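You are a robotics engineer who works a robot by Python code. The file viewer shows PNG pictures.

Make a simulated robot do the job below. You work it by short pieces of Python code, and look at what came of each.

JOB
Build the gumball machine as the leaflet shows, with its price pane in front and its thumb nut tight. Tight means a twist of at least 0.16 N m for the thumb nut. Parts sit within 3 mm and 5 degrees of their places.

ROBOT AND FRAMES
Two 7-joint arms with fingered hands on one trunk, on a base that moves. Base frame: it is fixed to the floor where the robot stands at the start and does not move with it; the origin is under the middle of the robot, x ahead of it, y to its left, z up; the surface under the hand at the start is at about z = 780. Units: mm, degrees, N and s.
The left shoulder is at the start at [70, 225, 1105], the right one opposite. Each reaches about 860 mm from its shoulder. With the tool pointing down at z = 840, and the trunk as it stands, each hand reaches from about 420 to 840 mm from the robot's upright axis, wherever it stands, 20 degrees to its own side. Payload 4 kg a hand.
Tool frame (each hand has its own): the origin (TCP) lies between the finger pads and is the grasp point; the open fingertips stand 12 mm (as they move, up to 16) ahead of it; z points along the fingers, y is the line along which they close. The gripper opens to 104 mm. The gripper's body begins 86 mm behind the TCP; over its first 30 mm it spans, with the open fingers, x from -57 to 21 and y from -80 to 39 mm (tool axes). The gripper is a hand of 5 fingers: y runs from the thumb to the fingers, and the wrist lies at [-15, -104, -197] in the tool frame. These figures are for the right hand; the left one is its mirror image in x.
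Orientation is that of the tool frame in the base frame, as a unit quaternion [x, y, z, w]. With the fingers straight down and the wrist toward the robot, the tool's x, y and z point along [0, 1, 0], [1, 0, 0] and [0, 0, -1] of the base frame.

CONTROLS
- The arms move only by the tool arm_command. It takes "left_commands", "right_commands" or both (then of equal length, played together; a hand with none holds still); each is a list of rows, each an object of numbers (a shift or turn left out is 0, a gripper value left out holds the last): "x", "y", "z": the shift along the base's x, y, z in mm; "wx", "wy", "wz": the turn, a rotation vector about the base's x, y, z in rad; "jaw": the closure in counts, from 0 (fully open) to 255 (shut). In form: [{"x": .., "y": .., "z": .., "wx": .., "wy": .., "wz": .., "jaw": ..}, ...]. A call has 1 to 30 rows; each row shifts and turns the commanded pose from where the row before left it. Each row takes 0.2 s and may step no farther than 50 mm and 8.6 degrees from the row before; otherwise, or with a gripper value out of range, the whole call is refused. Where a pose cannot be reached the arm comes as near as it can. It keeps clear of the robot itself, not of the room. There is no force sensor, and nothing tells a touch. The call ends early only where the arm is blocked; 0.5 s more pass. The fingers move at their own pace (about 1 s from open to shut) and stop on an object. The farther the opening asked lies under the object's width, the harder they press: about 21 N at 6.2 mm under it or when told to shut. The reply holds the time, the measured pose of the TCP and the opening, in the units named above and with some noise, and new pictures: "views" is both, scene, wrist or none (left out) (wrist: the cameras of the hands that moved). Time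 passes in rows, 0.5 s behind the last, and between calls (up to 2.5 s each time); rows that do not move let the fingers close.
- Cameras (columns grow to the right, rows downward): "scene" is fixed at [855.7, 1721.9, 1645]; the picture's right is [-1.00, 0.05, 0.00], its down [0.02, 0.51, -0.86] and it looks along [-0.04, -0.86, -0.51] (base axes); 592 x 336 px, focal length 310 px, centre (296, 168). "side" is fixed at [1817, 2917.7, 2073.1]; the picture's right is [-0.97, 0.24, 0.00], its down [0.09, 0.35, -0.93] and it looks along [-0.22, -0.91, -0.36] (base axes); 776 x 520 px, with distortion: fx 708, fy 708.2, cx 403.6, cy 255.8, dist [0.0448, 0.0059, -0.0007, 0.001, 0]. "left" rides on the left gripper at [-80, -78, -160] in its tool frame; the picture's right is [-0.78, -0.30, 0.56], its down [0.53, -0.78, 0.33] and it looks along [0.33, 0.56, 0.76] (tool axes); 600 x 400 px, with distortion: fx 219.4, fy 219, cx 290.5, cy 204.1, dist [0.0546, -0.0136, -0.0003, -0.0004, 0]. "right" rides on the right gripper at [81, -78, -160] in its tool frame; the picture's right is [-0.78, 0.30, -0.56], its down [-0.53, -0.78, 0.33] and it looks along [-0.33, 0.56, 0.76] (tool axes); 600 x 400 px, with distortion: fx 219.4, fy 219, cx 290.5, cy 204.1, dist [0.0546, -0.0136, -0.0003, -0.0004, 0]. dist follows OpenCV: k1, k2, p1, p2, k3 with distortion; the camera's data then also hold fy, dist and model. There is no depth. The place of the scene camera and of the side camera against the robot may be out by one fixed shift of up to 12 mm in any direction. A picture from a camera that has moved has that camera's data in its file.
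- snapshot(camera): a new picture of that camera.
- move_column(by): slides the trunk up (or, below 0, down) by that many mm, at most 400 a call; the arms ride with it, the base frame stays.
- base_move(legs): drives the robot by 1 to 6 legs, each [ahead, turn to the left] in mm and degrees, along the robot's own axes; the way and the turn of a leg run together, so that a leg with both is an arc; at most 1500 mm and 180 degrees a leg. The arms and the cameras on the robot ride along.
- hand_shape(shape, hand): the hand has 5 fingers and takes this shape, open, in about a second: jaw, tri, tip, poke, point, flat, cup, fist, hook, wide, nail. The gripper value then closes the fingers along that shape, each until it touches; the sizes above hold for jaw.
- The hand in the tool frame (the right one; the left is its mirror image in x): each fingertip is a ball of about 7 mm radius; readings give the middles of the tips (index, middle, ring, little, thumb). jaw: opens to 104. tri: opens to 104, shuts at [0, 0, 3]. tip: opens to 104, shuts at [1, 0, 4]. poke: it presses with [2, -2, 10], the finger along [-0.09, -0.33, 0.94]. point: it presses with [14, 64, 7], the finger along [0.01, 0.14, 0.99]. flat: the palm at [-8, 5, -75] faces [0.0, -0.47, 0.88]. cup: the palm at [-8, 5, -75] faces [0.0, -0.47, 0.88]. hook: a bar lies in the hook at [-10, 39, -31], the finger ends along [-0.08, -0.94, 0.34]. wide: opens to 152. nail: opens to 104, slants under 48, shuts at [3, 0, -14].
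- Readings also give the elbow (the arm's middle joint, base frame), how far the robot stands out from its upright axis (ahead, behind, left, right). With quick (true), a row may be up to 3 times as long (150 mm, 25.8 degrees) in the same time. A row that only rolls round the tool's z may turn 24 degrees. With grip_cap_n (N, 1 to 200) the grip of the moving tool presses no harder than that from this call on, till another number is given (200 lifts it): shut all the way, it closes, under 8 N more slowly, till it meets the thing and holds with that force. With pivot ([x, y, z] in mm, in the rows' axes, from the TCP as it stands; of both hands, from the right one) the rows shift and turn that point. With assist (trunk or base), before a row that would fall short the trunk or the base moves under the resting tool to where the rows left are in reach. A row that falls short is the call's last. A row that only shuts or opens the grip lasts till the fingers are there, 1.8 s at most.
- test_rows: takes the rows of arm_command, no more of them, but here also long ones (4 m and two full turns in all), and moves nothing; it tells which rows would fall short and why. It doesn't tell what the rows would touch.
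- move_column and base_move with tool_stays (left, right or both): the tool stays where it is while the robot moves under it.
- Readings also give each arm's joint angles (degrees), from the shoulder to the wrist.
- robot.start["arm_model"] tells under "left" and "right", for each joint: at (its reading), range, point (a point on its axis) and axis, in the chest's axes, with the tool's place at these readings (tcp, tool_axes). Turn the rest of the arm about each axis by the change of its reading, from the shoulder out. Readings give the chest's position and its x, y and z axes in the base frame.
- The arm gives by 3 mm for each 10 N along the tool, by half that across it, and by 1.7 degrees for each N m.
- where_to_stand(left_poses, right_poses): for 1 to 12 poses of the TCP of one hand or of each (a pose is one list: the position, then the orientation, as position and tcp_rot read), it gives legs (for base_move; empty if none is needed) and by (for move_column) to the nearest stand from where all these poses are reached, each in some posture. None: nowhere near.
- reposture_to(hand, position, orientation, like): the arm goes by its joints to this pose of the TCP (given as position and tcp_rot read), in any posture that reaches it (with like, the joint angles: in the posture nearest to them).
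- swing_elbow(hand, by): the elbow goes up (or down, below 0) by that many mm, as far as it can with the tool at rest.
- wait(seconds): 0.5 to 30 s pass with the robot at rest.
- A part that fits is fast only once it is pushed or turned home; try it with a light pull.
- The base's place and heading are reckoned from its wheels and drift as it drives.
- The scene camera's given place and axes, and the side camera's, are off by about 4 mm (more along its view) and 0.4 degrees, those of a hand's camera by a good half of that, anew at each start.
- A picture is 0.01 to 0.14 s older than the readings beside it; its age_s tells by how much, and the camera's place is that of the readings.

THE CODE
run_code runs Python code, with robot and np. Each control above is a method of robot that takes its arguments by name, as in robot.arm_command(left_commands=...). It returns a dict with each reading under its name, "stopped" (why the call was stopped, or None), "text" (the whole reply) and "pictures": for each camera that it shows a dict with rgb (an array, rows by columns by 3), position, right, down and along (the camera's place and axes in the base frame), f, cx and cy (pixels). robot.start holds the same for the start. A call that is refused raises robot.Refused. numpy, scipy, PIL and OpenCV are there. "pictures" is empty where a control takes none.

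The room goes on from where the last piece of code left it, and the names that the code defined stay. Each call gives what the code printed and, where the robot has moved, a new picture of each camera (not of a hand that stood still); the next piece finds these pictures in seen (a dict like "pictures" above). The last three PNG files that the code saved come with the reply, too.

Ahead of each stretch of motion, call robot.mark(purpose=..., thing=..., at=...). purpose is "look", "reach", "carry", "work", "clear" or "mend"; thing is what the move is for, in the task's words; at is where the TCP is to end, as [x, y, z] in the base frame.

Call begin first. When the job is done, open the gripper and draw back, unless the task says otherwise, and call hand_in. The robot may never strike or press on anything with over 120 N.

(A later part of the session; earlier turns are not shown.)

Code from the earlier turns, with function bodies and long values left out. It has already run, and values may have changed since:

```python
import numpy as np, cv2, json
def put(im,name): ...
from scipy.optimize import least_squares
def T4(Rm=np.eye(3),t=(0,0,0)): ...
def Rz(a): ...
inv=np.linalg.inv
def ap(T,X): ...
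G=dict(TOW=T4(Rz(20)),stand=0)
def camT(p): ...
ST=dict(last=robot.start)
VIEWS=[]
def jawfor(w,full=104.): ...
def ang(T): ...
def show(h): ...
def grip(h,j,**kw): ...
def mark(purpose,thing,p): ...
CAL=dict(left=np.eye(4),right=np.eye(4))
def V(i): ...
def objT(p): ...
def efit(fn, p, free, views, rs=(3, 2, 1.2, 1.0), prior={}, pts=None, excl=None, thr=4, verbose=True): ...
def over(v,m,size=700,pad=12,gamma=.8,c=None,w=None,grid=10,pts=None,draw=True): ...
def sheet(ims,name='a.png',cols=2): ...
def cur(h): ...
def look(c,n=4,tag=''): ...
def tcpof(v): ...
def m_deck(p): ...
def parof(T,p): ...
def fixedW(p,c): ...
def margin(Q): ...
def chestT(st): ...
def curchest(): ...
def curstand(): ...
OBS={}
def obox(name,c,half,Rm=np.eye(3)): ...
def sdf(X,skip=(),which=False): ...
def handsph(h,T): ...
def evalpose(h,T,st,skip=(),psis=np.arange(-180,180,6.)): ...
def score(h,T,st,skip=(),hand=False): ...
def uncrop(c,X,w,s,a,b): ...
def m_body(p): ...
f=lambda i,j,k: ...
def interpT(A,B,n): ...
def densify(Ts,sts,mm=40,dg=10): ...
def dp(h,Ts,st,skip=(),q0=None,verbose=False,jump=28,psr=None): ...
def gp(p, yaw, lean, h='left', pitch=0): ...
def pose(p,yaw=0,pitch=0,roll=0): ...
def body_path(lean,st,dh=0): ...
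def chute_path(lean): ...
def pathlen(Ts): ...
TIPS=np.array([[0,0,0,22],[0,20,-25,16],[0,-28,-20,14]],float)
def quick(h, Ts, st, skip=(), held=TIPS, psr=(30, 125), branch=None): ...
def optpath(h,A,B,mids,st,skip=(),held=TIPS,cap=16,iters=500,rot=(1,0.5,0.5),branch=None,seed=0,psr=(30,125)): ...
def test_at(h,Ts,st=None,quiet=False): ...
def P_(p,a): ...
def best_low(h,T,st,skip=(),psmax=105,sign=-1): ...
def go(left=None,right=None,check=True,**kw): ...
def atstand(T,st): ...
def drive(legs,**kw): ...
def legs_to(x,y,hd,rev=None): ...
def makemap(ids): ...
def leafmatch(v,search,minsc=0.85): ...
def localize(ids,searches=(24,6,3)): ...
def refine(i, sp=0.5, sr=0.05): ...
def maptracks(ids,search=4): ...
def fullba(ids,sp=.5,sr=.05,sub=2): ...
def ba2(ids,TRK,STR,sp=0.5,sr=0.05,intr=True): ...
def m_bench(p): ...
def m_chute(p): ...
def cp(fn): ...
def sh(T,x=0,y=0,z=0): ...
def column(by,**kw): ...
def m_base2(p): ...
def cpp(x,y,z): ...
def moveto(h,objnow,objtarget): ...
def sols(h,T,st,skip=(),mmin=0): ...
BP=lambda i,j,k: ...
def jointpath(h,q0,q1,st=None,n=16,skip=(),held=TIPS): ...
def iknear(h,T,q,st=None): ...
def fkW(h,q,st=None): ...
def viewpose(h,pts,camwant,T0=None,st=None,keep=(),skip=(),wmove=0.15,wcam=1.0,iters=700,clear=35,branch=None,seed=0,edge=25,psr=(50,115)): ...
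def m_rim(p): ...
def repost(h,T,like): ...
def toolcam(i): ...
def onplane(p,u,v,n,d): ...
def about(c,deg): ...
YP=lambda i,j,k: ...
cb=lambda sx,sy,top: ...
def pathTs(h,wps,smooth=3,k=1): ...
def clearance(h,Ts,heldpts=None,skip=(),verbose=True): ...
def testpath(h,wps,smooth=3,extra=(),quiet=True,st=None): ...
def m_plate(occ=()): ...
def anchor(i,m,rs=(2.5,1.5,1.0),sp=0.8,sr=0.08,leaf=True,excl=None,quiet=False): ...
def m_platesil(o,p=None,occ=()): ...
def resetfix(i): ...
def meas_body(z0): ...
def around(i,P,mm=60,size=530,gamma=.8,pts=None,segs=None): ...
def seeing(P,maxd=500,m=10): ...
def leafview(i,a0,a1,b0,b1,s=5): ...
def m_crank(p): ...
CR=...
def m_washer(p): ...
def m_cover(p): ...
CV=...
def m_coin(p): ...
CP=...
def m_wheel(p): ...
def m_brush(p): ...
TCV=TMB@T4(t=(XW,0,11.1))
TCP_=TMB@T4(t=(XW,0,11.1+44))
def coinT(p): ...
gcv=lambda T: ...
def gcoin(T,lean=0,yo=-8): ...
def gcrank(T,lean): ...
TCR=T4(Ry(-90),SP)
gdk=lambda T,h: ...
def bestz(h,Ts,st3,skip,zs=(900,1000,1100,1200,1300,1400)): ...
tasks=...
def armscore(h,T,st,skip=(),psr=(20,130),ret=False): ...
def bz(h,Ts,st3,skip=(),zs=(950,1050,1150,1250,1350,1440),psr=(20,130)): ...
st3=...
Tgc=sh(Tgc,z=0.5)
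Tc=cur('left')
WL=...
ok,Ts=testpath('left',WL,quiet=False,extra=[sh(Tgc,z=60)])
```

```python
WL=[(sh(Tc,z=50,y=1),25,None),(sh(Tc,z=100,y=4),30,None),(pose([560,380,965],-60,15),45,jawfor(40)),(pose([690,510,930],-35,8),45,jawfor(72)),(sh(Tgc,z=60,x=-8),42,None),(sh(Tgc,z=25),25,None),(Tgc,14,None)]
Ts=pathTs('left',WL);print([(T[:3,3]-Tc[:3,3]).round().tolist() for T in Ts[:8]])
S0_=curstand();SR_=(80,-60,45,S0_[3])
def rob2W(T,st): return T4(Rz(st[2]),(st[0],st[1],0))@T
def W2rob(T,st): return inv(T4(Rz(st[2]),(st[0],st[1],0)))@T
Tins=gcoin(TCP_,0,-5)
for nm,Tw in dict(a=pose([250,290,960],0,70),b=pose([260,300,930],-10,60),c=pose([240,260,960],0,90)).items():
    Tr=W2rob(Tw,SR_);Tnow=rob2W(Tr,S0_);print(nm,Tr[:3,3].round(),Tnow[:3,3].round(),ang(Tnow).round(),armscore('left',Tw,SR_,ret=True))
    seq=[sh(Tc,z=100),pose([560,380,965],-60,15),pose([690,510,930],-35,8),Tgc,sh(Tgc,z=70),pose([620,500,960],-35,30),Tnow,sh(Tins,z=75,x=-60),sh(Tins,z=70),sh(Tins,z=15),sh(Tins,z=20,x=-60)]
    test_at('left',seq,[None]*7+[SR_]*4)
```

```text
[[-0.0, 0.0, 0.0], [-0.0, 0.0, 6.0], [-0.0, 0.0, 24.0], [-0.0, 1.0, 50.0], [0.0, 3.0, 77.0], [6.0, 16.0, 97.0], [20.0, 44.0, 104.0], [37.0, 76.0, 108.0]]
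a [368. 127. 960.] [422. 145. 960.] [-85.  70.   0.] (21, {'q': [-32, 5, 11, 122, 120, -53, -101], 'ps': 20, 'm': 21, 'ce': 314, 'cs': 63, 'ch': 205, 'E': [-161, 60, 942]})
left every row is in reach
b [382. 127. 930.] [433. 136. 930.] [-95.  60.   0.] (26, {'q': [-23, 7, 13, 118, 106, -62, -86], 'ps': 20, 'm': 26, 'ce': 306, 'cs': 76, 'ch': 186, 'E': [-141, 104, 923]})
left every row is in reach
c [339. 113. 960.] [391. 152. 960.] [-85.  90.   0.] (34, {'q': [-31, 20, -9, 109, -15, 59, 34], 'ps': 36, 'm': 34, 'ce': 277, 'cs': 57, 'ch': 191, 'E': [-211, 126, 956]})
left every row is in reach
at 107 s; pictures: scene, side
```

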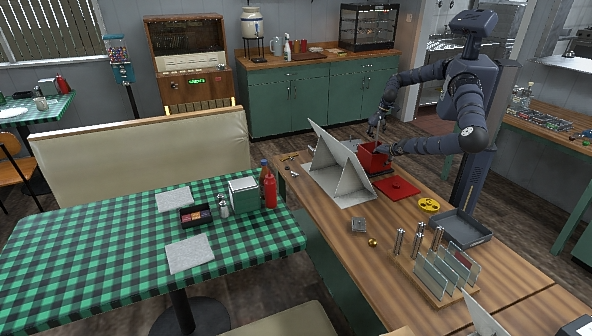

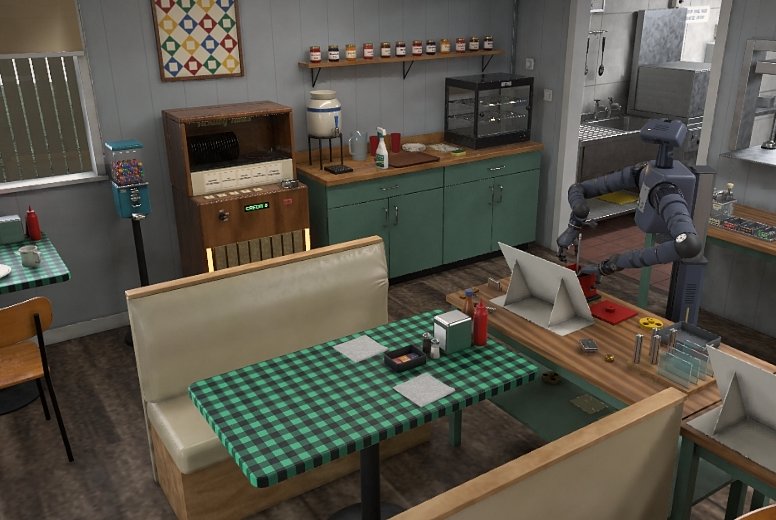

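```python
mark('reach','coin plate',Tgc)
go(left=WL)
v=look('left',4,'at coin plate')
Cn=efit(m_coin,CP,'x y z yaw',[v],rs=(2.5,1.5,1,.8),prior=dict(z=1.5))
tp=ap(tcpof(v),np.array(ST['last']['left_fingertips']));print(ap(inv(coinT(Cn)),tp).round(1))
put(over(v,m_coin(Cn),size=900,pad=40,pts=tp),'a.png')
```

```text
left W [811.8 535.6 802.7] ypr [-29.7   0.3   0.2] w 69.3 q [12.0, 83.5, -50.7, 65.3, -49.1, 18.3, 139.9] elbow [ 483.4  645.2 1184.9]
   err [ 0.7 -1.5 -0.7] [ 0.  -0.3 -0.2] rows 21
view 48 left at coin plate
x=790.32(0.32) y=555.18(0.16) z=800.19(0.41) yaw=-28.92(0.29)
   n/medres: [(48, 67, 0.2)]
[[  1.2 -13.2  71.5]
 [  1.1   3.6  70.4]
 [ -1.7  20.5  72.7]
 [-14.9  34.5  70.7]
 [  0.7  -6.  -15.5]]
at 113 s; pictures: scene, left, side, a.png
```

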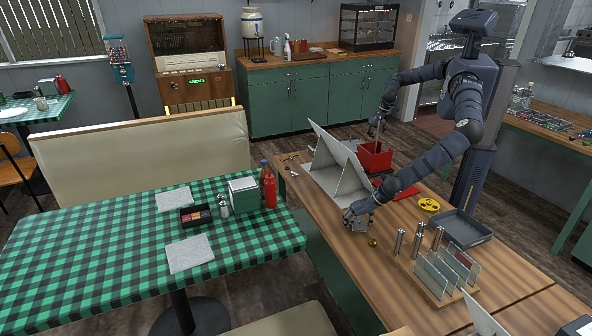

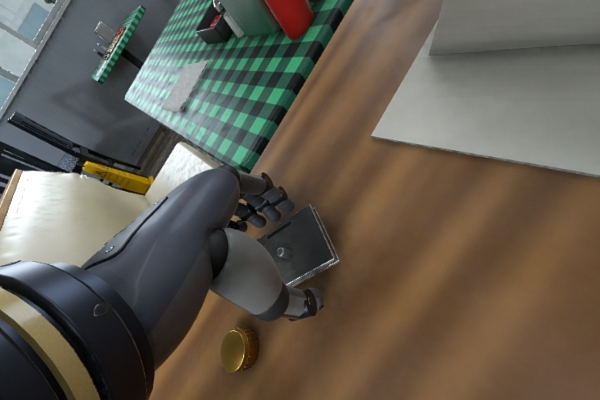

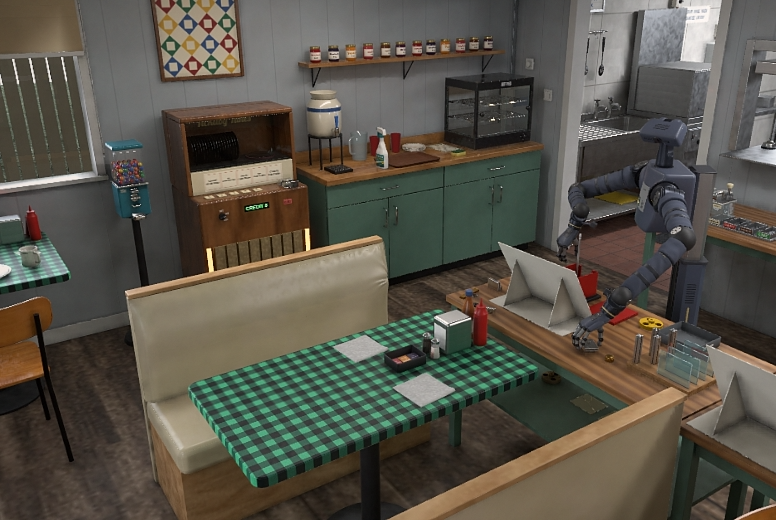

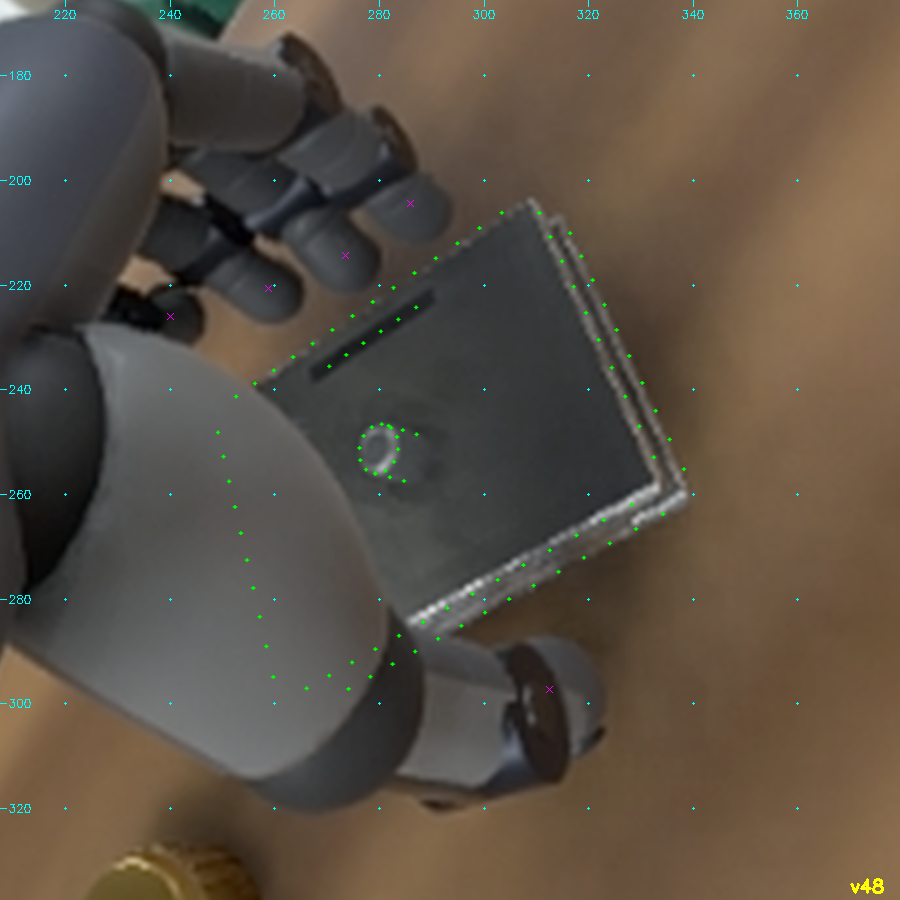

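```python
r=grip('left',jawfor(43))
v=look('left',4,'coin plate gripped')
Cn=efit(m_coin,Cn,'x y z yaw',[v],rs=(2.5,1.5,1,.8),prior=dict(z=1.))
tp=ap(tcpof(v),np.array(ST['last']['left_fingertips']));print(ap(inv(coinT(Cn)),tp).round(1))
put(over(v,m_coin(Cn),size=900,pad=40,pts=tp),'a.png')
```

```text
left W [811.8 535.6 802.6] ypr [-29.7   0.2   0.2] w 46.1 q [12.0, 83.5, -50.8, 65.3, -49.2, 18.3, 140.0] elbow [ 483.4  645.2 1184.9]
   tips [[-6.4, 32.9, 3.4], [11.1, 31.6, 3.5], [26.2, 32.2, -0.8], [42.5, 29.4, -12.3], [-1.2, -29.8, 3.1]]
view 49 left coin plate gripped
x=789.17(0.48) y=554.51(0.17) z=805.20(0.71) yaw=-29.92(0.43)
   n/medres: [(49, 41, 0.41)]
[[  5.9 -11.4  62. ]
 [  5.9   6.1  60.6]
 [  1.6  21.2  61.2]
 [-10.   37.4  58.2]
 [  5.8  -6.4  -0.7]]
at 114 s; pictures: scene, left, side, a.png
```

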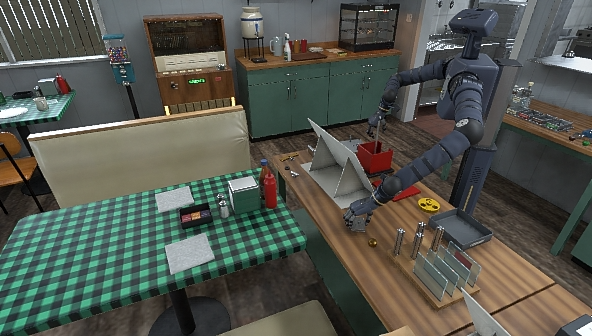

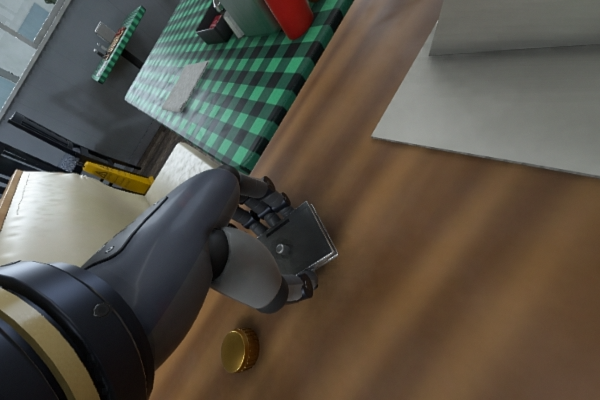

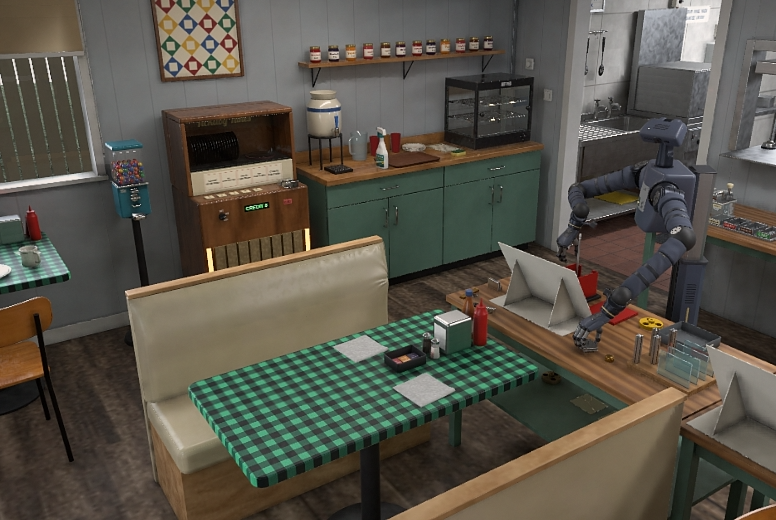

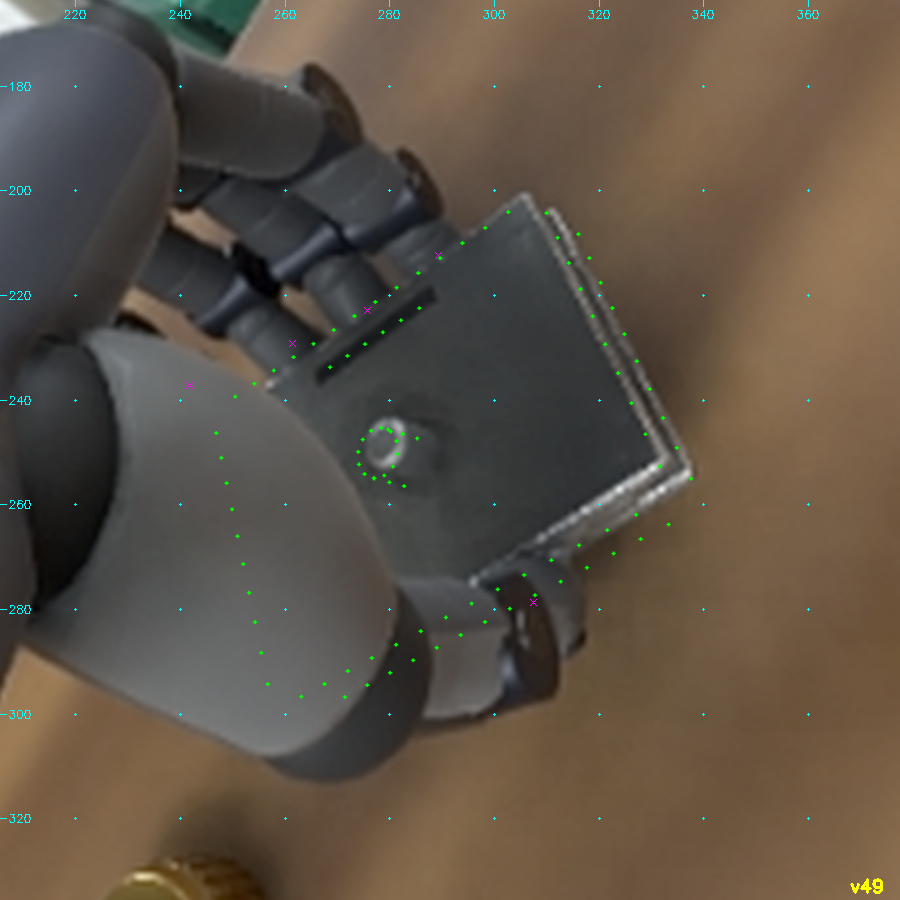

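```python
v=V(49)
cc=lambda sx,sy,top:(lambda p: ap(coinT(p),np.array([[sx*p['t']/2,sy*p['w']/2,p['h']*top]])))
csp=lambda p: ap(coinT(p),np.array([[-p['t']/2-p['sl'],0,p['zs']]]))
P49=[(v,cc(-1,-1,1),(306,200.5),.6),(v,cc(-1,-1,0),(333,251.7),.6),(v,cc(1,-1,0),(338,254),.6),(v,cc(1,-1,1),(311.3,203.5),.6),(v,csp,(279.3,248.2),.4)]
C49=efit(m_coin,dict(CP,rx=0,ry=0),'x y z yaw rx ry',[v],rs=(0,1.2,1,.8),pts=P49)
tp=ap(tcpof(v),np.array(ST['last']['left_fingertips']));print(ap(inv(coinT(C49)),tp).round(1))
v8=V(48)
P48=[(v8,cc(-1,-1,1),(309,203.6),.6),(v8,cc(-1,-1,0),(333.7,258.5),.6),(v8,cc(1,-1,0),(338.8,260.5),.6),(v8,cc(1,-1,1),(314.3,207),.6),(v8,csp,(280,251.3),.4)]
C48=efit(m_coin,dict(CP,rx=0,ry=0),'x y z yaw rx ry',[v8],rs=(0,1.2,1,.8),pts=P48)
sheet([over(v,m_coin(C49),size=800,pad=20,pts=tp,gamma=.6),over(v8,m_coin(C48),size=800,pad=20,gamma=.6)],'a.png')
```

```text
x=796.91(0.51) y=554.14(0.11) z=793.76(0.75) yaw=-27.75(0.34) rx=1.63(0.57) ry=-4.20(0.85)
   n/medres: [(49, 47, 0.08)]
[[ -2.1 -17.   54.8]
 [ -1.6   0.6  54.1]
 [ -5.4  15.7  55.5]
 [-16.6  32.4  54. ]
 [ -6.5  -9.5  -7.6]]
x=793.71(0.38) y=557.16(0.12) z=796.05(0.65) yaw=-29.66(0.30) rx=2.31(0.53) ry=-0.49(0.49)
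   n/medres: [(48, 68, 0.15)]
at 114 s; pictures: a.png
```

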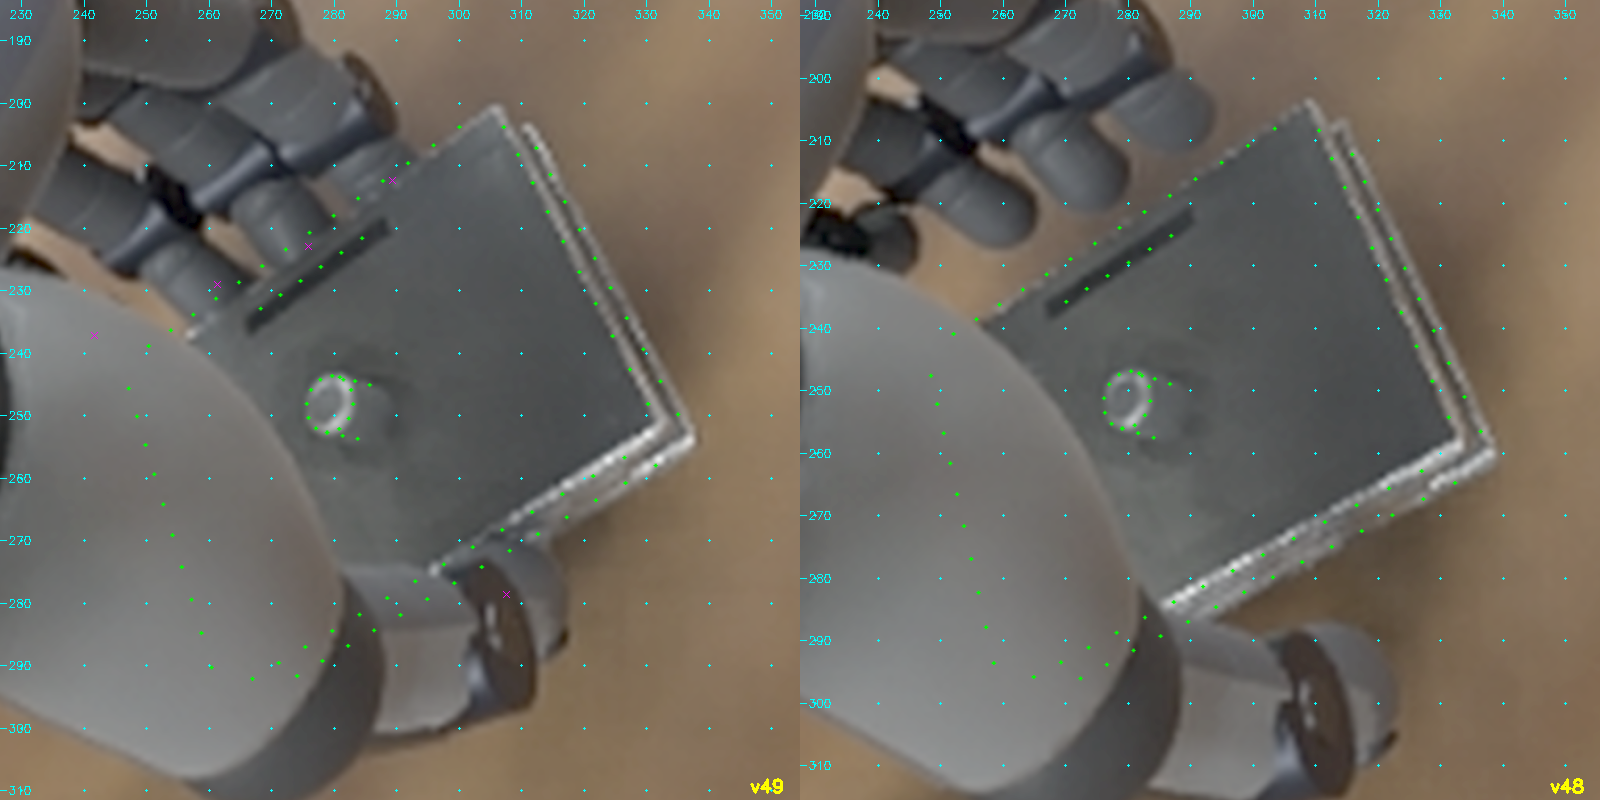

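```python
v8=refine(48);
VIEWS[49]['fix']=inv(camT(VIEWS[49]['raw'])@CAL['left'])@camT(VIEWS[48]['raw'])@CAL['left']@VIEWS[48]['fix'];v=V(49)
P48=[(v8,)+k[1:] for k in P48];P49=[(v,)+k[1:] for k in P49]
C48=efit(m_coin,dict(CP,rx=0,ry=0),'x y z yaw w h t zs zc sl sr',[v8],rs=(0,1.2,1,.8),pts=P48,prior=dict(z=.3,w=.5,t=.7,sl=.7,h=1))
C49=efit(m_coin,C48,'x y z yaw rx ry',[v],rs=(0,1.2,1,.8),pts=P49)
tp=ap(tcpof(v),np.array(ST['last']['left_fingertips']));print(ap(inv(coinT(C49)),tp).round(1))
sheet([over(v,m_coin(C49),size=800,pad=20,pts=tp,gamma=.6),over(v8,m_coin(C48),size=800,pad=20,gamma=.6)],'a.png')
```

```text
view 48 few leaflet points 0
x=791.11(0.25) y=555.89(0.27) z=799.91(0.30) yaw=-29.57(0.26) w=74.58(0.53) h=51.68(0.32) t=12.49(0.57) zs=24.22(0.32) zc=46.94(0.37) sl=7.46(0.58) sr=3.80(0.08)
   n/medres: [(48, 68, 0.2)]
x=793.53(0.43) y=552.91(0.12) z=798.54(0.66) yaw=-27.70(0.31) rx=-1.67(0.52) ry=-3.21(0.81)
   n/medres: [(49, 45, 0.09)]
[[  2.7 -14.3  56.9]
 [  2.2   3.3  56.2]
 [ -2.5  18.2  57.5]
 [-14.6  34.2  55.9]
 [ -1.   -7.   -5.5]]
at 114 s; pictures: a.png
```

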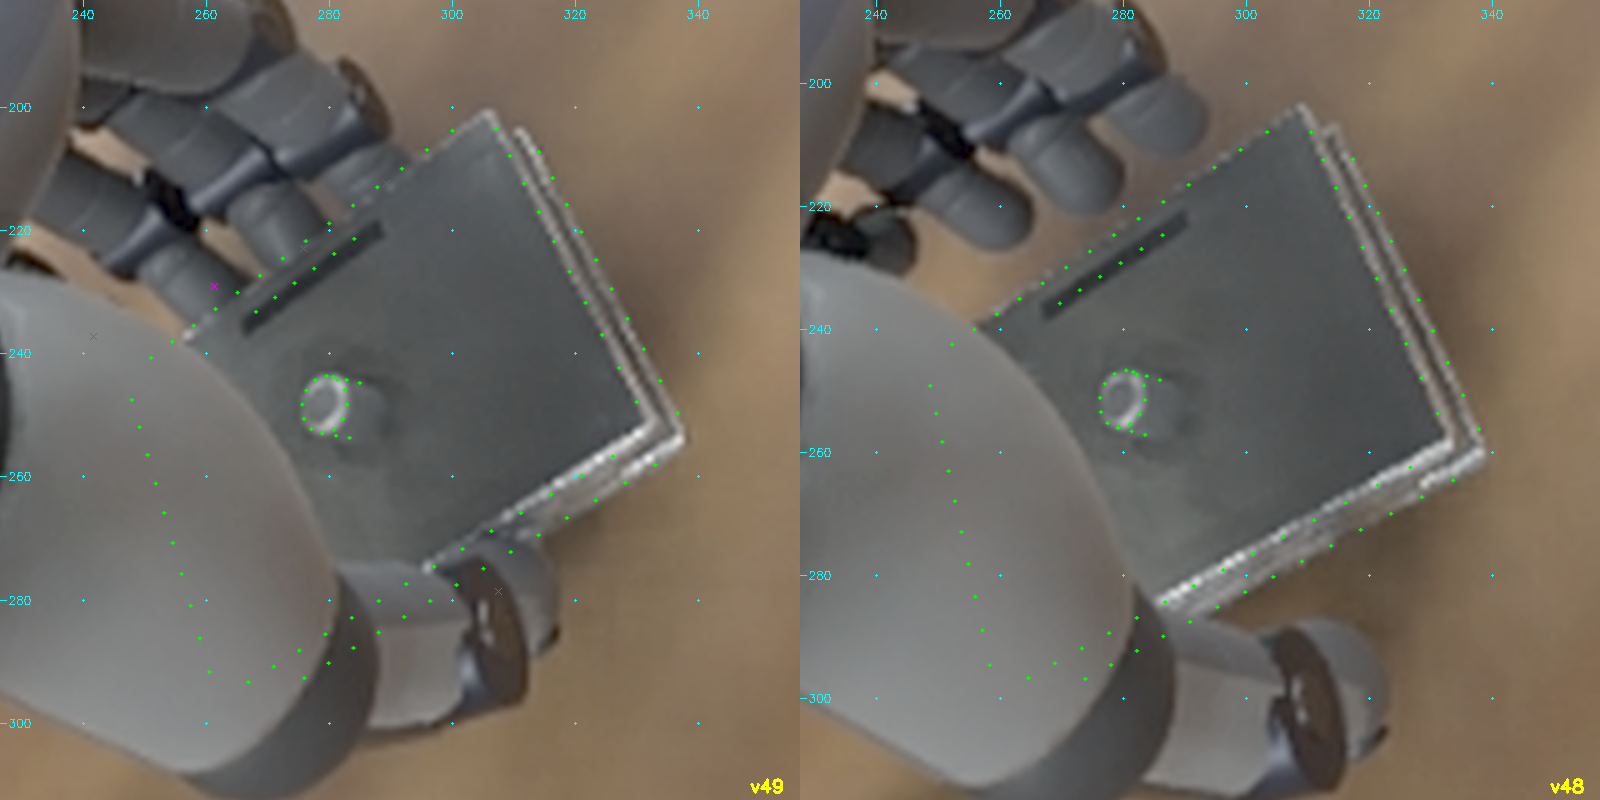

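```python
HCP=inv(tcpof(V(49)))@coinT(C49);CPd={k:C49[k] for k in('w','h','t','g','d','zc','zs','sl','sr')}
S0_=curstand();SR_=(80,-60,45,S0_[3])
TLc=rob2W(pose([260,290,980],-25,70),S0_);TRc=rob2W(pose([360,-429,885],-42,8),S0_)
print(TLc[:3,3],TRc[:3,3],armscore('left',TLc,S0_,ret=True),armscore('right',TRc,S0_,ret=True))
Tc=cur('left');Tr=cur('right')
WL=[(sh(Tc,z=25),14,None),(sh(Tc,z=70,x=-25),30,None),(pose([640,500,950],-38,25),42,None),(TLc,42,None)]
WR=[(pose([290,-130,900],-40,-5),35,None),(TRc,35,None)]
ok,Ts=testpath('left',WL,quiet=False);clearance('left',Ts,ap(HCP,np.array([[x,y,z] for x in(-15,20) for y in(-37,37) for z in(0,52)])),skip=('mech',))
ok,Ts=testpath('right',WR,quiet=False);clearance('right',Ts,TIPS[:,:3])
Tins=TCP_@inv(HCP);print(Tins[:3,3],Tins[:3,:3].round(2))
Twait=pose([300,320,930],-5,72)
test_at('left',[w[0] for w in WL]+[Twait,sh(Tins,z=75,x=-60),sh(Tins,z=70),sh(Tins,z=15),sh(Tins,z=20,x=-60)],[None]*4+[SR_]*5)
gcv=lambda T:T@pose([0,12,39],0,6)
test_at('right',[w[0] for w in WR]+[sh(gcv(objT(CV)),z=50),gcv(objT(CV)),sh(gcv(objT(CV)),z=60),pose([520,-30,930],0,10),pose([425,90,965],0,6),sh(gcv(TCV),z=110),gcv(TCV),sh(gcv(TCV),z=100)],[None]*2+[SR_]*8)
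```

```text
[442.7 338.1 980. ] [  58.2 -277.6  885. ] (13, {'q': [-53, -2, 38, 125, 144, -63, -112], 'ps': 68, 'm': 13, 'ce': 111, 'cs': 84, 'ch': 111, 'E': [62, 575, 1022]}) (8, {'q': [-18, 9, 26, 136, -2, -81, 25], 'ps': 20, 'm': 8, 'ce': 393, 'cs': 91, 'ch': 317, 'E': [-137, 71, 920]})
left every row is in reach
hand [50, 54, 64, 81, 92, 109, 96, 98, 115, 128, 133, 141, 140, 135, 132, 121, 115, 112]
held [-3, 1, 11, 29, 51, 72, 89, 69, 61, 72, 90, 88, 102, 121, 126, 106, 92, 88]
right right hand would fall short: row 13, 15 (row 13: joint 3, 5 at its end (1 is at the shoulder); short by 24.0 mm and 4.0 degrees; another posture of the arm reaches the last pose; with assist the robot looks for a place from which the rows are in reach)
hand [92, 101, 116, 125, 134, 148, 164, 179, 199, 216, 236, 257, 278, 300, 315, 318]
held [93, 95, 100, 109, 117, 126, 137, 151, 169, 191, 217, 244, 273, 303, 326, 334]
[431.4 167.5 877.1] [[-0.   0.1  1. ]
 [ 1.  -0.   0. ]
 [ 0.   1.  -0.1]]
left every row is in reach
right right hand would fall short: row 2, 6, 7 (row 2: joint 3, 5 at its end (1 is at the shoulder); short by 58.0 mm and 9.0 degrees; another posture of the arm reaches the last pose; with assist the robot looks for a place from which the rows are in reach)
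at 114 s; pictures: scene, side
```

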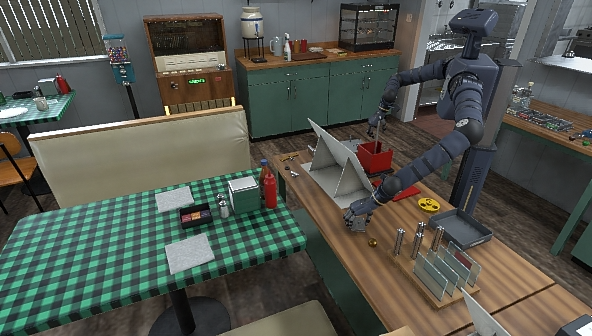

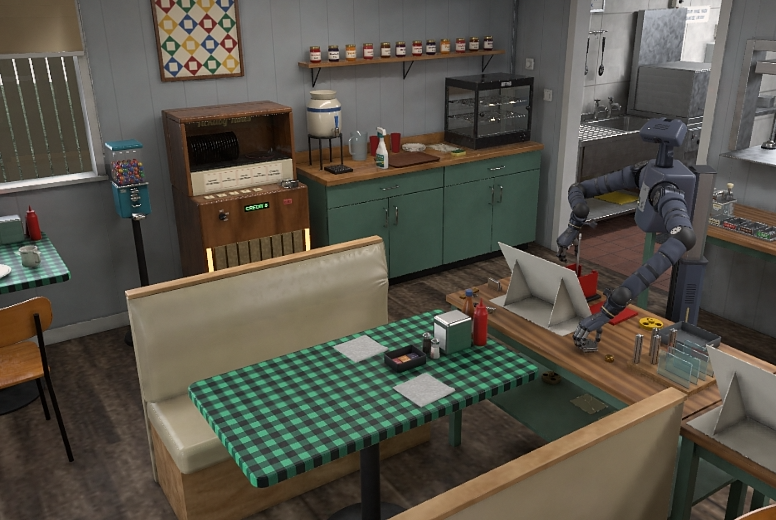

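```python
TRc=rob2W(pose([385,-470,890],-45,6),S0_);print(rob2W(W2rob(TRc,S0_),SR_)[:3,3])
print('carry');sols('right',TRc,S0_)
print('pick');sols('right',gcv(objT(CV)),SR_,('cover',))
print('put');sols('right',sh(gcv(TCV),z=110),SR_,('body',));sols('right',gcv(TCV),SR_,('body',))
```

```text
[ 684.6 -120.1  890. ]
carry
  ps -24..102 best 0 s=16 [-1, -1, 38, 128, -5, -84, 6] hand 329
  ps 108..108 best 108 s=12 [100, 94, -135, 128, 19, -68, 105] hand 329
  ps 114..144 best 114 s=16 [12, 94, -49, 128, 19, -66, 111] hand 329
  ps 84..102 best 102 s=3 [-53, 82, 21, 128, -161, 70, -80] hand 329
  ps 108..108 best 108 s=3 [100, 94, -135, 128, -161, 68, -75] hand 329
  ps 114..144 best 114 s=3 [12, 94, -49, 128, -161, 66, -69] hand 329
pick
  ps -24..126 best 24 s=34 [-6, 19, 17, 110, -5, -74, 37] hand 42
  ps 102..126 best 120 s=3 [85, 74, -130, 110, -161, 62, -59] hand 42
put
  ps 102..144 best 120 s=14 [106, 7, -122, 120, 72, -96, 158] hand 35
  ps 102..144 best 126 s=22 [110, 5, -125, 120, -105, 91, -20] hand 35
  ps 0..12 best 0 s=7 [5, -4, -41, 111, -46, -107, 68] hand 35
  ps 84..144 best 108 s=14 [85, 8, -124, 111, 53, -100, 158] hand 35
  ps 0..12 best 0 s=7 [5, -4, -41, 111, 134, 107, -112] hand 35
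  ps 84..144 best 114 s=19 [89, 5, -128, 111, -123, 96, -19] hand 35
at 114 s; pictures: none, as the robot has not moved
```

```python
def chainR(st,Tcarry_rob,quiet=True):
    g=gcv(objT(CV));p=gcv(TCV)
    seq=[rob2W(Tcarry_rob,st),sh(g,z=50),g,sh(g,z=60),pose([540,-40,930],0,8),pose([425,90,965],0,6),sh(p,z=110),p,sh(p,z=100)]
    return test_at('right',seq,st,quiet=quiet)
for st3 in[(80,-60,45),(80,-60,35),(80,0,35),(80,0,25),(40,0,20),(0,60,10),(0,100,0),(-20,60,0)]:
    print(st3,[(z,chainR((*st3,z),pose([420,-300,890+z-1231],0,0))) for z in(1130,1231,1330,1430)])
```

```text
(80, -60, 45) [(1130, False), (1231, False), (1330, False), (1430, False)]
(80, -60, 35) [(1130, False), (1231, True), (1330, True), (1430, False)]
(80, 0, 35) [(1130, False), (1231, False), (1330, False), (1430, False)]
(80, 0, 25) [(1130, False), (1231, False), (1330, True), (1430, False)]
(40, 0, 20) [(1130, True), (1231, True), (1330, True), (1430, False)]
(0, 60, 10) [(1130, True), (1231, True), (1330, True), (1430, False)]
(0, 100, 0) [(1130, True), (1231, True), (1330, True), (1430, False)]
(-20, 60, 0) [(1130, True), (1231, True), (1330, False), (1430, False)]
at 114 s; pictures: scene, side
```

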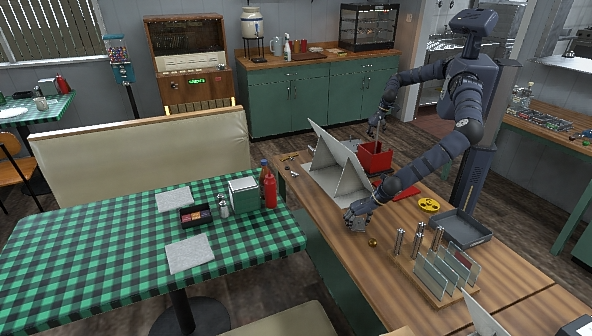

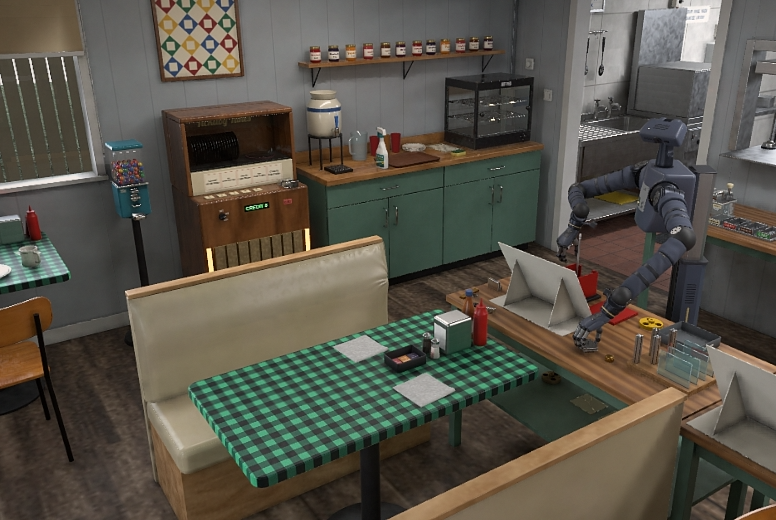

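```python
tasks['cvpick']=('right',[gcv(objT(CV))],('cover',));tasks['cvput']=('right',[sh(gcv(TCV),z=110),gcv(TCV)],('body','rod','plate'))
for st3 in [(0,-25,15),(-20,0,10),(-40,20,5),(0,40,10),(-40,60,0)]:
    print(st3,[(z,chainR((*st3,z),pose([420,-300,890+z-1231],0,0))) for z in(1130,1231,1330)], test_at('left',[w[0] for w in WL]+[Twait,sh(Tins,z=75,x=-60),sh(Tins,z=70),sh(Tins,z=15),sh(Tins,z=20,x=-60)],[None]*4+[(*st3,1231)]*5,quiet=True))
    for k,(h,Ts,sk) in tasks.items():
        if k not in('cpput20','crpick'):print('    ',k,bz(h,Ts,st3,sk))
```

```text
(0, -25, 15) [(1130, True), (1231, True), (1330, True)] True
     cvpick [44, 47, 53, 43, 26, -99]
     cvput [17, 15, 15, 15, 15, 9]
     cpput [2, 14, 30, 41, 27, -99]
     crput [25, 30, 30, 22, -99, -99]
     dkL [34, 38, 39, 37, 31, 21]
     dkR [2, 2, 9, 22, 29, 33]
     whpick [54, 57, 54, 43, 24, -99]
(-20, 0, 10) [(1130, True), (1231, True), (1330, True)] True
     cvpick [45, 50, 45, 34, 9, -99]
     cvput [17, 16, 16, 16, 15, 8]
     cpput [3, 14, 30, 41, 26, -99]
     crput [26, 32, 30, 22, -99, -99]
     dkL [35, 39, 38, 38, 32, 22]
     dkR [10, 9, 16, 28, 33, 38]
     whpick [52, 53, 57, 47, 29, -99]
(-40, 20, 5) [(1130, True), (1231, True), (1330, False)] False
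     cvpick [39, 40, 34, 20, -99, -99]
     cvput [16, 15, 15, 15, 13, 5]
     cpput [4, 15, 31, 41, 26, -99]
     crput [28, 33, 30, 21, -99, -99]
     dkL [34, 38, 37, 37, 33, 22]
     dkR [17, 17, 23, 35, 39, 35]
     whpick [49, 50, 56, 50, 33, -99]
(0, 40, 10) [(1130, True), (1231, True), (1330, True)] False
     cvpick [45, 52, 52, 42, 24, -99]
     cvput [22, 20, 19, 19, 19, 17]
     cpput [2, 13, 29, 38, 25, -99]
     crput [17, 31, 37, 29, 3, -99]
     dkL [36, 32, 31, 32, 28, 19]
     dkR [6, 6, 12, 25, 25, 30]
     whpick [41, 42, 49, 56, 41, 15]
(-40, 60, 0) [(1130, True), (1231, True), (1330, False)] False
     cvpick [35, 35, 29, 12, -99, -99]
     cvput [17, 17, 17, 17, 15, 8]
     cpput [3, 14, 30, 38, 25, -99]
     crput [25, 35, 32, 24, -99, -99]
     dkL [31, 32, 31, 32, 31, 23]
     dkR [22, 21, 27, 39, 39, 35]
     whpick [40, 40, 47, 58, 42, 18]
at 114 s; pictures: scene, side
```

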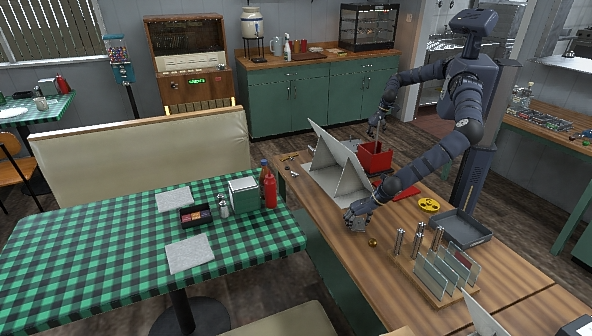

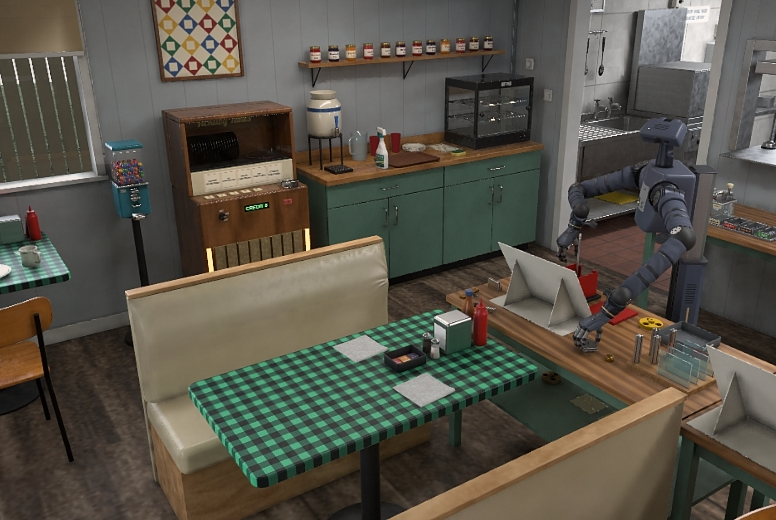

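```python
SH_=(0,0,12,S0_[3])
TRc=rob2W(pose([430,-260,900],-8,0),S0_)
WR=[(TRc,22,None)]
print(testpath('right',WR)[0],chainR(SH_,W2rob(TRc,S0_)),test_at('left',[w[0] for w in WL]+[Twait,sh(Tins,z=75,x=-60),sh(Tins,z=70),sh(Tins,z=15),sh(Tins,z=20,x=-60)],[None]*4+[SH_]*5,quiet=True))
mark('carry','coin plate',TLc)
go(left=WL,right=WR)
v=look('left',4,'coin plate carried')
pc=parof(tcpof(v)@HCP,dict(CPd,lying=0))
put(over(v,m_coin(pc),size=900,pad=30,gamma=.7),'a.png');print(ST['last']['left_fingertips'])
```

```text
True True True
left W [441.3 337.9 979.8] ypr [-65.   69.5   0.1] w 46.2 q [-50.7, -5.2, 41.4, 125.8, -39.7, 65.4, 73.2] elbow [  57.2  556.2 1009.8]
   err [-1.4 -0.2 -0.2] [ 0.5  0.2 -0.1] rows 17
right W [ 220.7 -192.6  900.7] ypr [-47.9  -0.2  -0. ] w 50.1 q [55.6, 69.9, -82.4, 133.7, -152.7, 72.3, -97.8] elbow [-141.5 -237.6 1157.6]
   err [0.4 0.2 0.7] [0.1 0.2 0. ] rows 17
view 50 left coin plate carried
[[-6.6, 31.9, 4.1], [11.1, 31.6, 3.5], [28.2, 31.2, 0.9], [42.5, 29.4, -12.3], [0.5, -31.2, 2.9]]
at 119 s; pictures: scene, right, left, side, a.png
```

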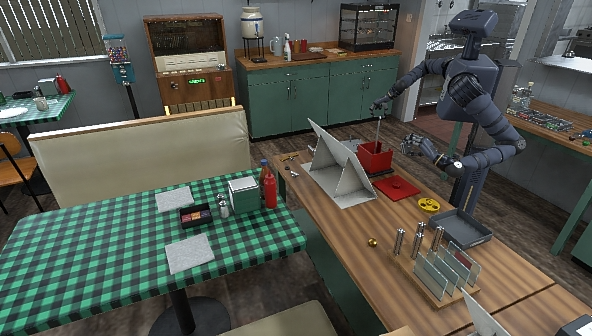

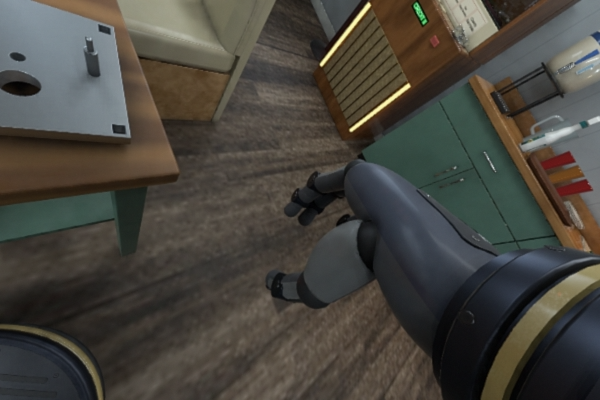

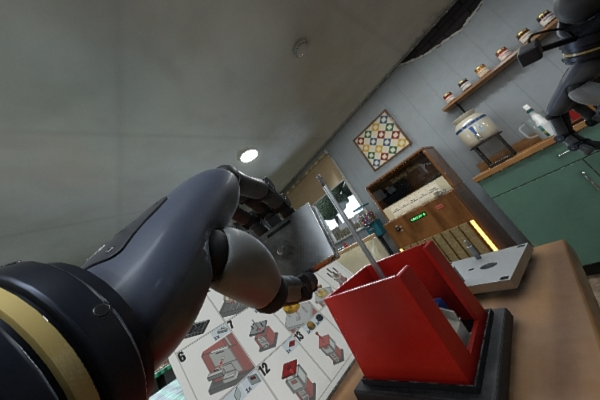

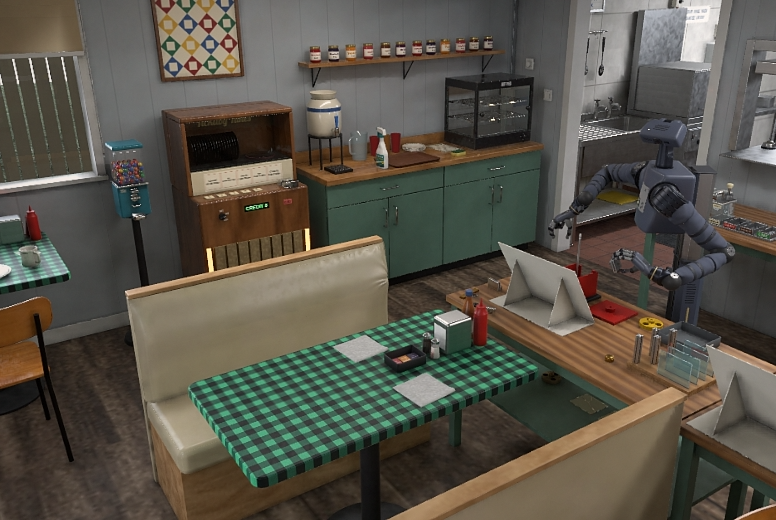

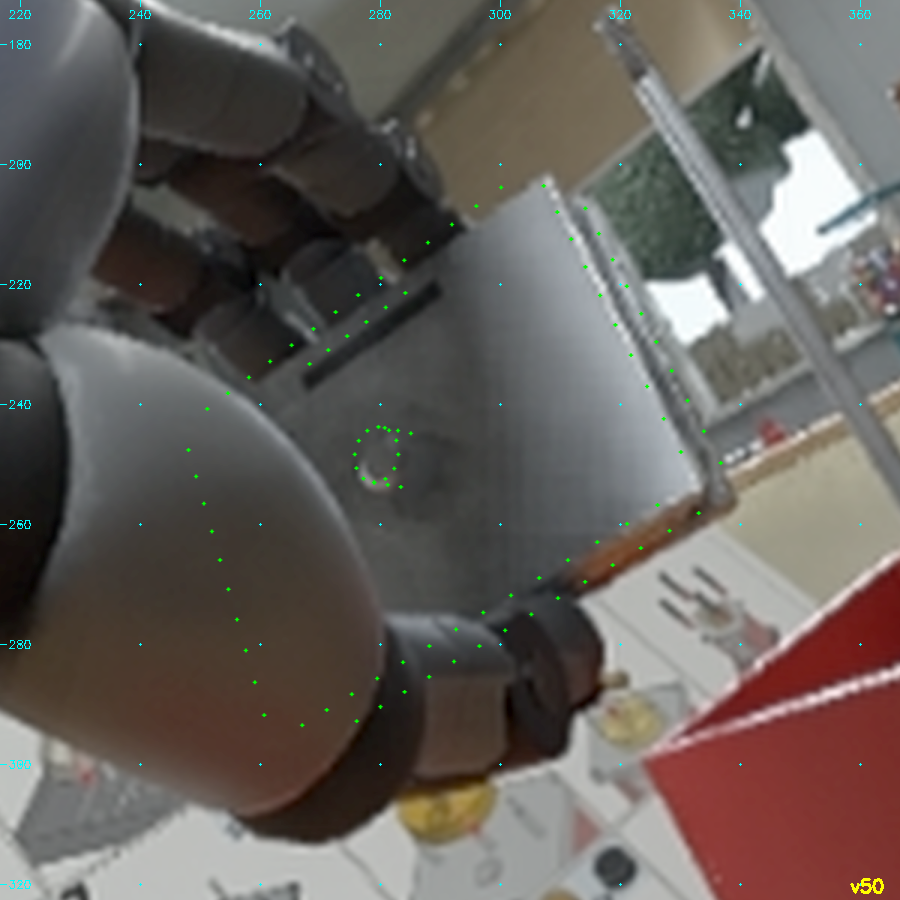

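```python
OBS.pop('mech',None)
def armpts(h,held=None):
    r=ST['last'];T=cur(h);hp,hr=handsph(h,T);E=ap(inv(G['TOW']),np.array([r[h+'_elbow']]))[0];Wc=hp[0]
    tp=ap(T,np.array(r[h+'_fingertips']));P=np.r_[hp,np.linspace(E,Wc,7),tp];R=np.r_[hr,np.linspace(55,42,7),[12]*5]
    if held is not None:P=np.r_[P,ap(T,held)];R=np.r_[R,np.zeros(len(held))]
    return P,R
def sweep(legs,held={},skip=()):
    st=np.array(curstand()[:3]);T0=T4(Rz(st[2]),(st[0],st[1],0));T=T0.copy();A={h:armpts(h,held.get(h)) for h in('left','right')}
    for d,a in legs:
        n=int(max(abs(d)/15,abs(a)/2,1));mn={h:1e9 for h in A};mb=1e9
        for k in range(n):
            T=T@T4(Rz(a/n/2))@T4(t=(d/n,0,0))@T4(Rz(a/n/2))
            for h,(P,R) in A.items(): mn[h]=min(mn[h],(sdf(ap(T@inv(T0),P),skip)-R).min())
            mb=min(mb,350-T[0,3])
        print([round(d),round(a)],{h:round(x) for h,x in mn.items()},'edge',round(mb),'->',T[:2,3].round(),round(np.degrees(np.arctan2(T[1,0],T[0,0])),1))
cpH=ap(HCP,np.array([[x,y,z] for x in(-15,20) for y in(-37,0,37) for z in(0,52)]))
lg=legs_to(0,0,12,rev=0);sweep(lg,dict(left=cpH))
print(ST['last'].keys())
```

```text
[0, -62] {'left': 1, 'right': 166} edge 291 -> [ 59. 282.] -101.8
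[288, 0] {'left': 3, 'right': 579} edge 294 -> [-0. -0.] -101.8
[0, 114] {'left': 21, 'right': 63} edge 350 -> [-0. -0.] 12.0
dict_keys(['stopped', 'text', 'time_s', 'left_position', 'left_tcp_rot', 'left_gripper_width', 'left_shape', 'left_fingertips', 'left_joint angles', 'left_elbow', 'right_position', 'right_tcp_rot', 'right_gripper_width', 'right_shape', 'right_fingertips', 'right_joint angles', 'right_elbow', 'trunk travel left (down, up)', 'robot x, y, heading', 'stands out', 'chest position', 'chest axes', 'pictures', 'arm_model', "left joints allow a turn about the tool's z of", "right joints allow a turn about the tool's z of", 'right hand out of reach, approached as far as the arm can'])
at 119 s; pictures: none, as the robot has not moved
```

```python
def arc_end(st,d,a):
    th=np.radians(a);c=d*(np.sin(th/2)/(th/2) if a else 1);dr=np.radians(st[2]+a/2);return (st[0]+c*np.cos(dr),st[1]+c*np.sin(dr),st[2]+a)
from scipy.optimize import brentq
st=curstand()
for d in(-90,-130):
    a=brentq(lambda a:np.degrees(np.arctan2(-arc_end(st,d,a)[1],-arc_end(st,d,a)[0]))-arc_end(st,d,a)[2],-80,-20);e=arc_end(st,d,a)
    lg=[[d,float(a)],[float(np.hypot(e[0],e[1])),0],[0,float(12-e[2])]];sweep(lg,dict(left=cpH))
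```

```text
[-90, -54] {'left': 16, 'right': 166} edge 294 -> [ 25. 361.] -93.9
[362, 0] {'left': 6, 'right': 567} edge 326 -> [-0.  0.] -93.9
[0, 106] {'left': 21, 'right': 63} edge 350 -> [-0.  0.] 12.0
[-130, -51] {'left': 40, 'right': 167} edge 295 -> [  6. 396.] -90.9
[396, 0] {'left': 13, 'right': 567} edge 344 -> [-0.  0.] -90.9
[0, 103] {'left': 21, 'right': 63} edge 350 -> [-0.  0.] 12.0
at 119 s; pictures: none, as the robot has not moved
```

```python
def solve3(st,goal,d1,d3):
    def f(x):
        e=arc_end(st,d1,x[0]);e=arc_end(e,x[1],0);e=arc_end(e,d3,goal[2]-e[2]);return [e[0]-goal[0],e[1]-goal[1]]
    x=least_squares(f,[-60,300]).x;return [[float(d1),float(x[0])],[float(x[1]),0.],[float(d3),float(goal[2]-st[2]-x[0])]]
for d1,d3 in((-130,100),(-150,130)):
    lg=solve3(st,(0,0,12),d1,d3);sweep(lg,dict(left=cpH))
```

```text
[-130, -63] {'left': 19, 'right': 167} edge 294 -> [ 19. 399.] -103.0
[348, 0] {'left': 21, 'right': 620} edge 334 -> [-59.  60.] -103.0
[100, 115] {'left': 62, 'right': 63} edge 350 -> [0. 0.] 12.0
[-150, -65] {'left': 26, 'right': 167} edge 295 -> [ 16. 417.] -105.0
[350, 0] {'left': 28, 'right': 634} edge 338 -> [-75.  79.] -105.0
[130, 117] {'left': 73, 'right': 63} edge 350 -> [0. 0.] 12.0
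at 119 s; pictures: none, as the robot has not moved
```

```python
lg=solve3(st,(0,0,12),-165,150);sweep(lg,dict(left=cpH))
mark('reach','chute cover',gcv(objT(CV)))
drive(lg)
vl=look('left',4,'stand 2');vr=look('right',4,'stand 2')
localize([vl['id'],vr['id']])
show('left');show('right')
sheet([V(vl['id'])['rgb'],V(vr['id'])['rgb']],'a.png')
```

```text
[-165, -66] {'left': 32, 'right': 167} edge 295 -> [ 13. 431.] -106.1
[353, 0] {'left': 33, 'right': 642} edge 341 -> [-85.  91.] -106.1
[150, 118] {'left': 79, 'right': 63} edge 350 -> [0. 0.] 12.0
time_s: 129.1
 ['trunk travel left (down, up): [-726.0, 214.0]', 'robot x, y, heading: [4.7, 1.8, 32.2]', 'stands out: [496.0, 270.0, 457.0, 594.0]', 'cut short: leg 3']
stand [  -1.7    4.4   13.  1231.5]
view 51 left stand 2
view 52 right stand 2
shift [8.26, -10.59, -1.39] +- [0.65, 0.67, 0.15] n [301, 17] med 0.02 fix [[-0.09, 0.09, -0.01, -0.02, -0.01, -0.01], [-0.07, 0.16, 0.38, -0.02, 0.01, -0.01]] stand [   2.7    6.1   11.6 1231.5]
left W [197.2 340.3 979.9] ypr [-13.6  69.8  -0.1] w 46.6 q [-50.6, -5.1, 41.3, 125.5, -39.4, 65.6, 73.1] elbow [-213.6  175.5 1009.8]
right W [ 475.3 -162.7  901.1] ypr [ 3.7 -0.3 -0.1] w 50.1 q [55.6, 70.0, -82.3, 133.7, -152.6, 72.3, -97.9] elbow [ 282.8 -476.8 1155.7]
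at 129 s; pictures: scene, right, left, side, a.png
```

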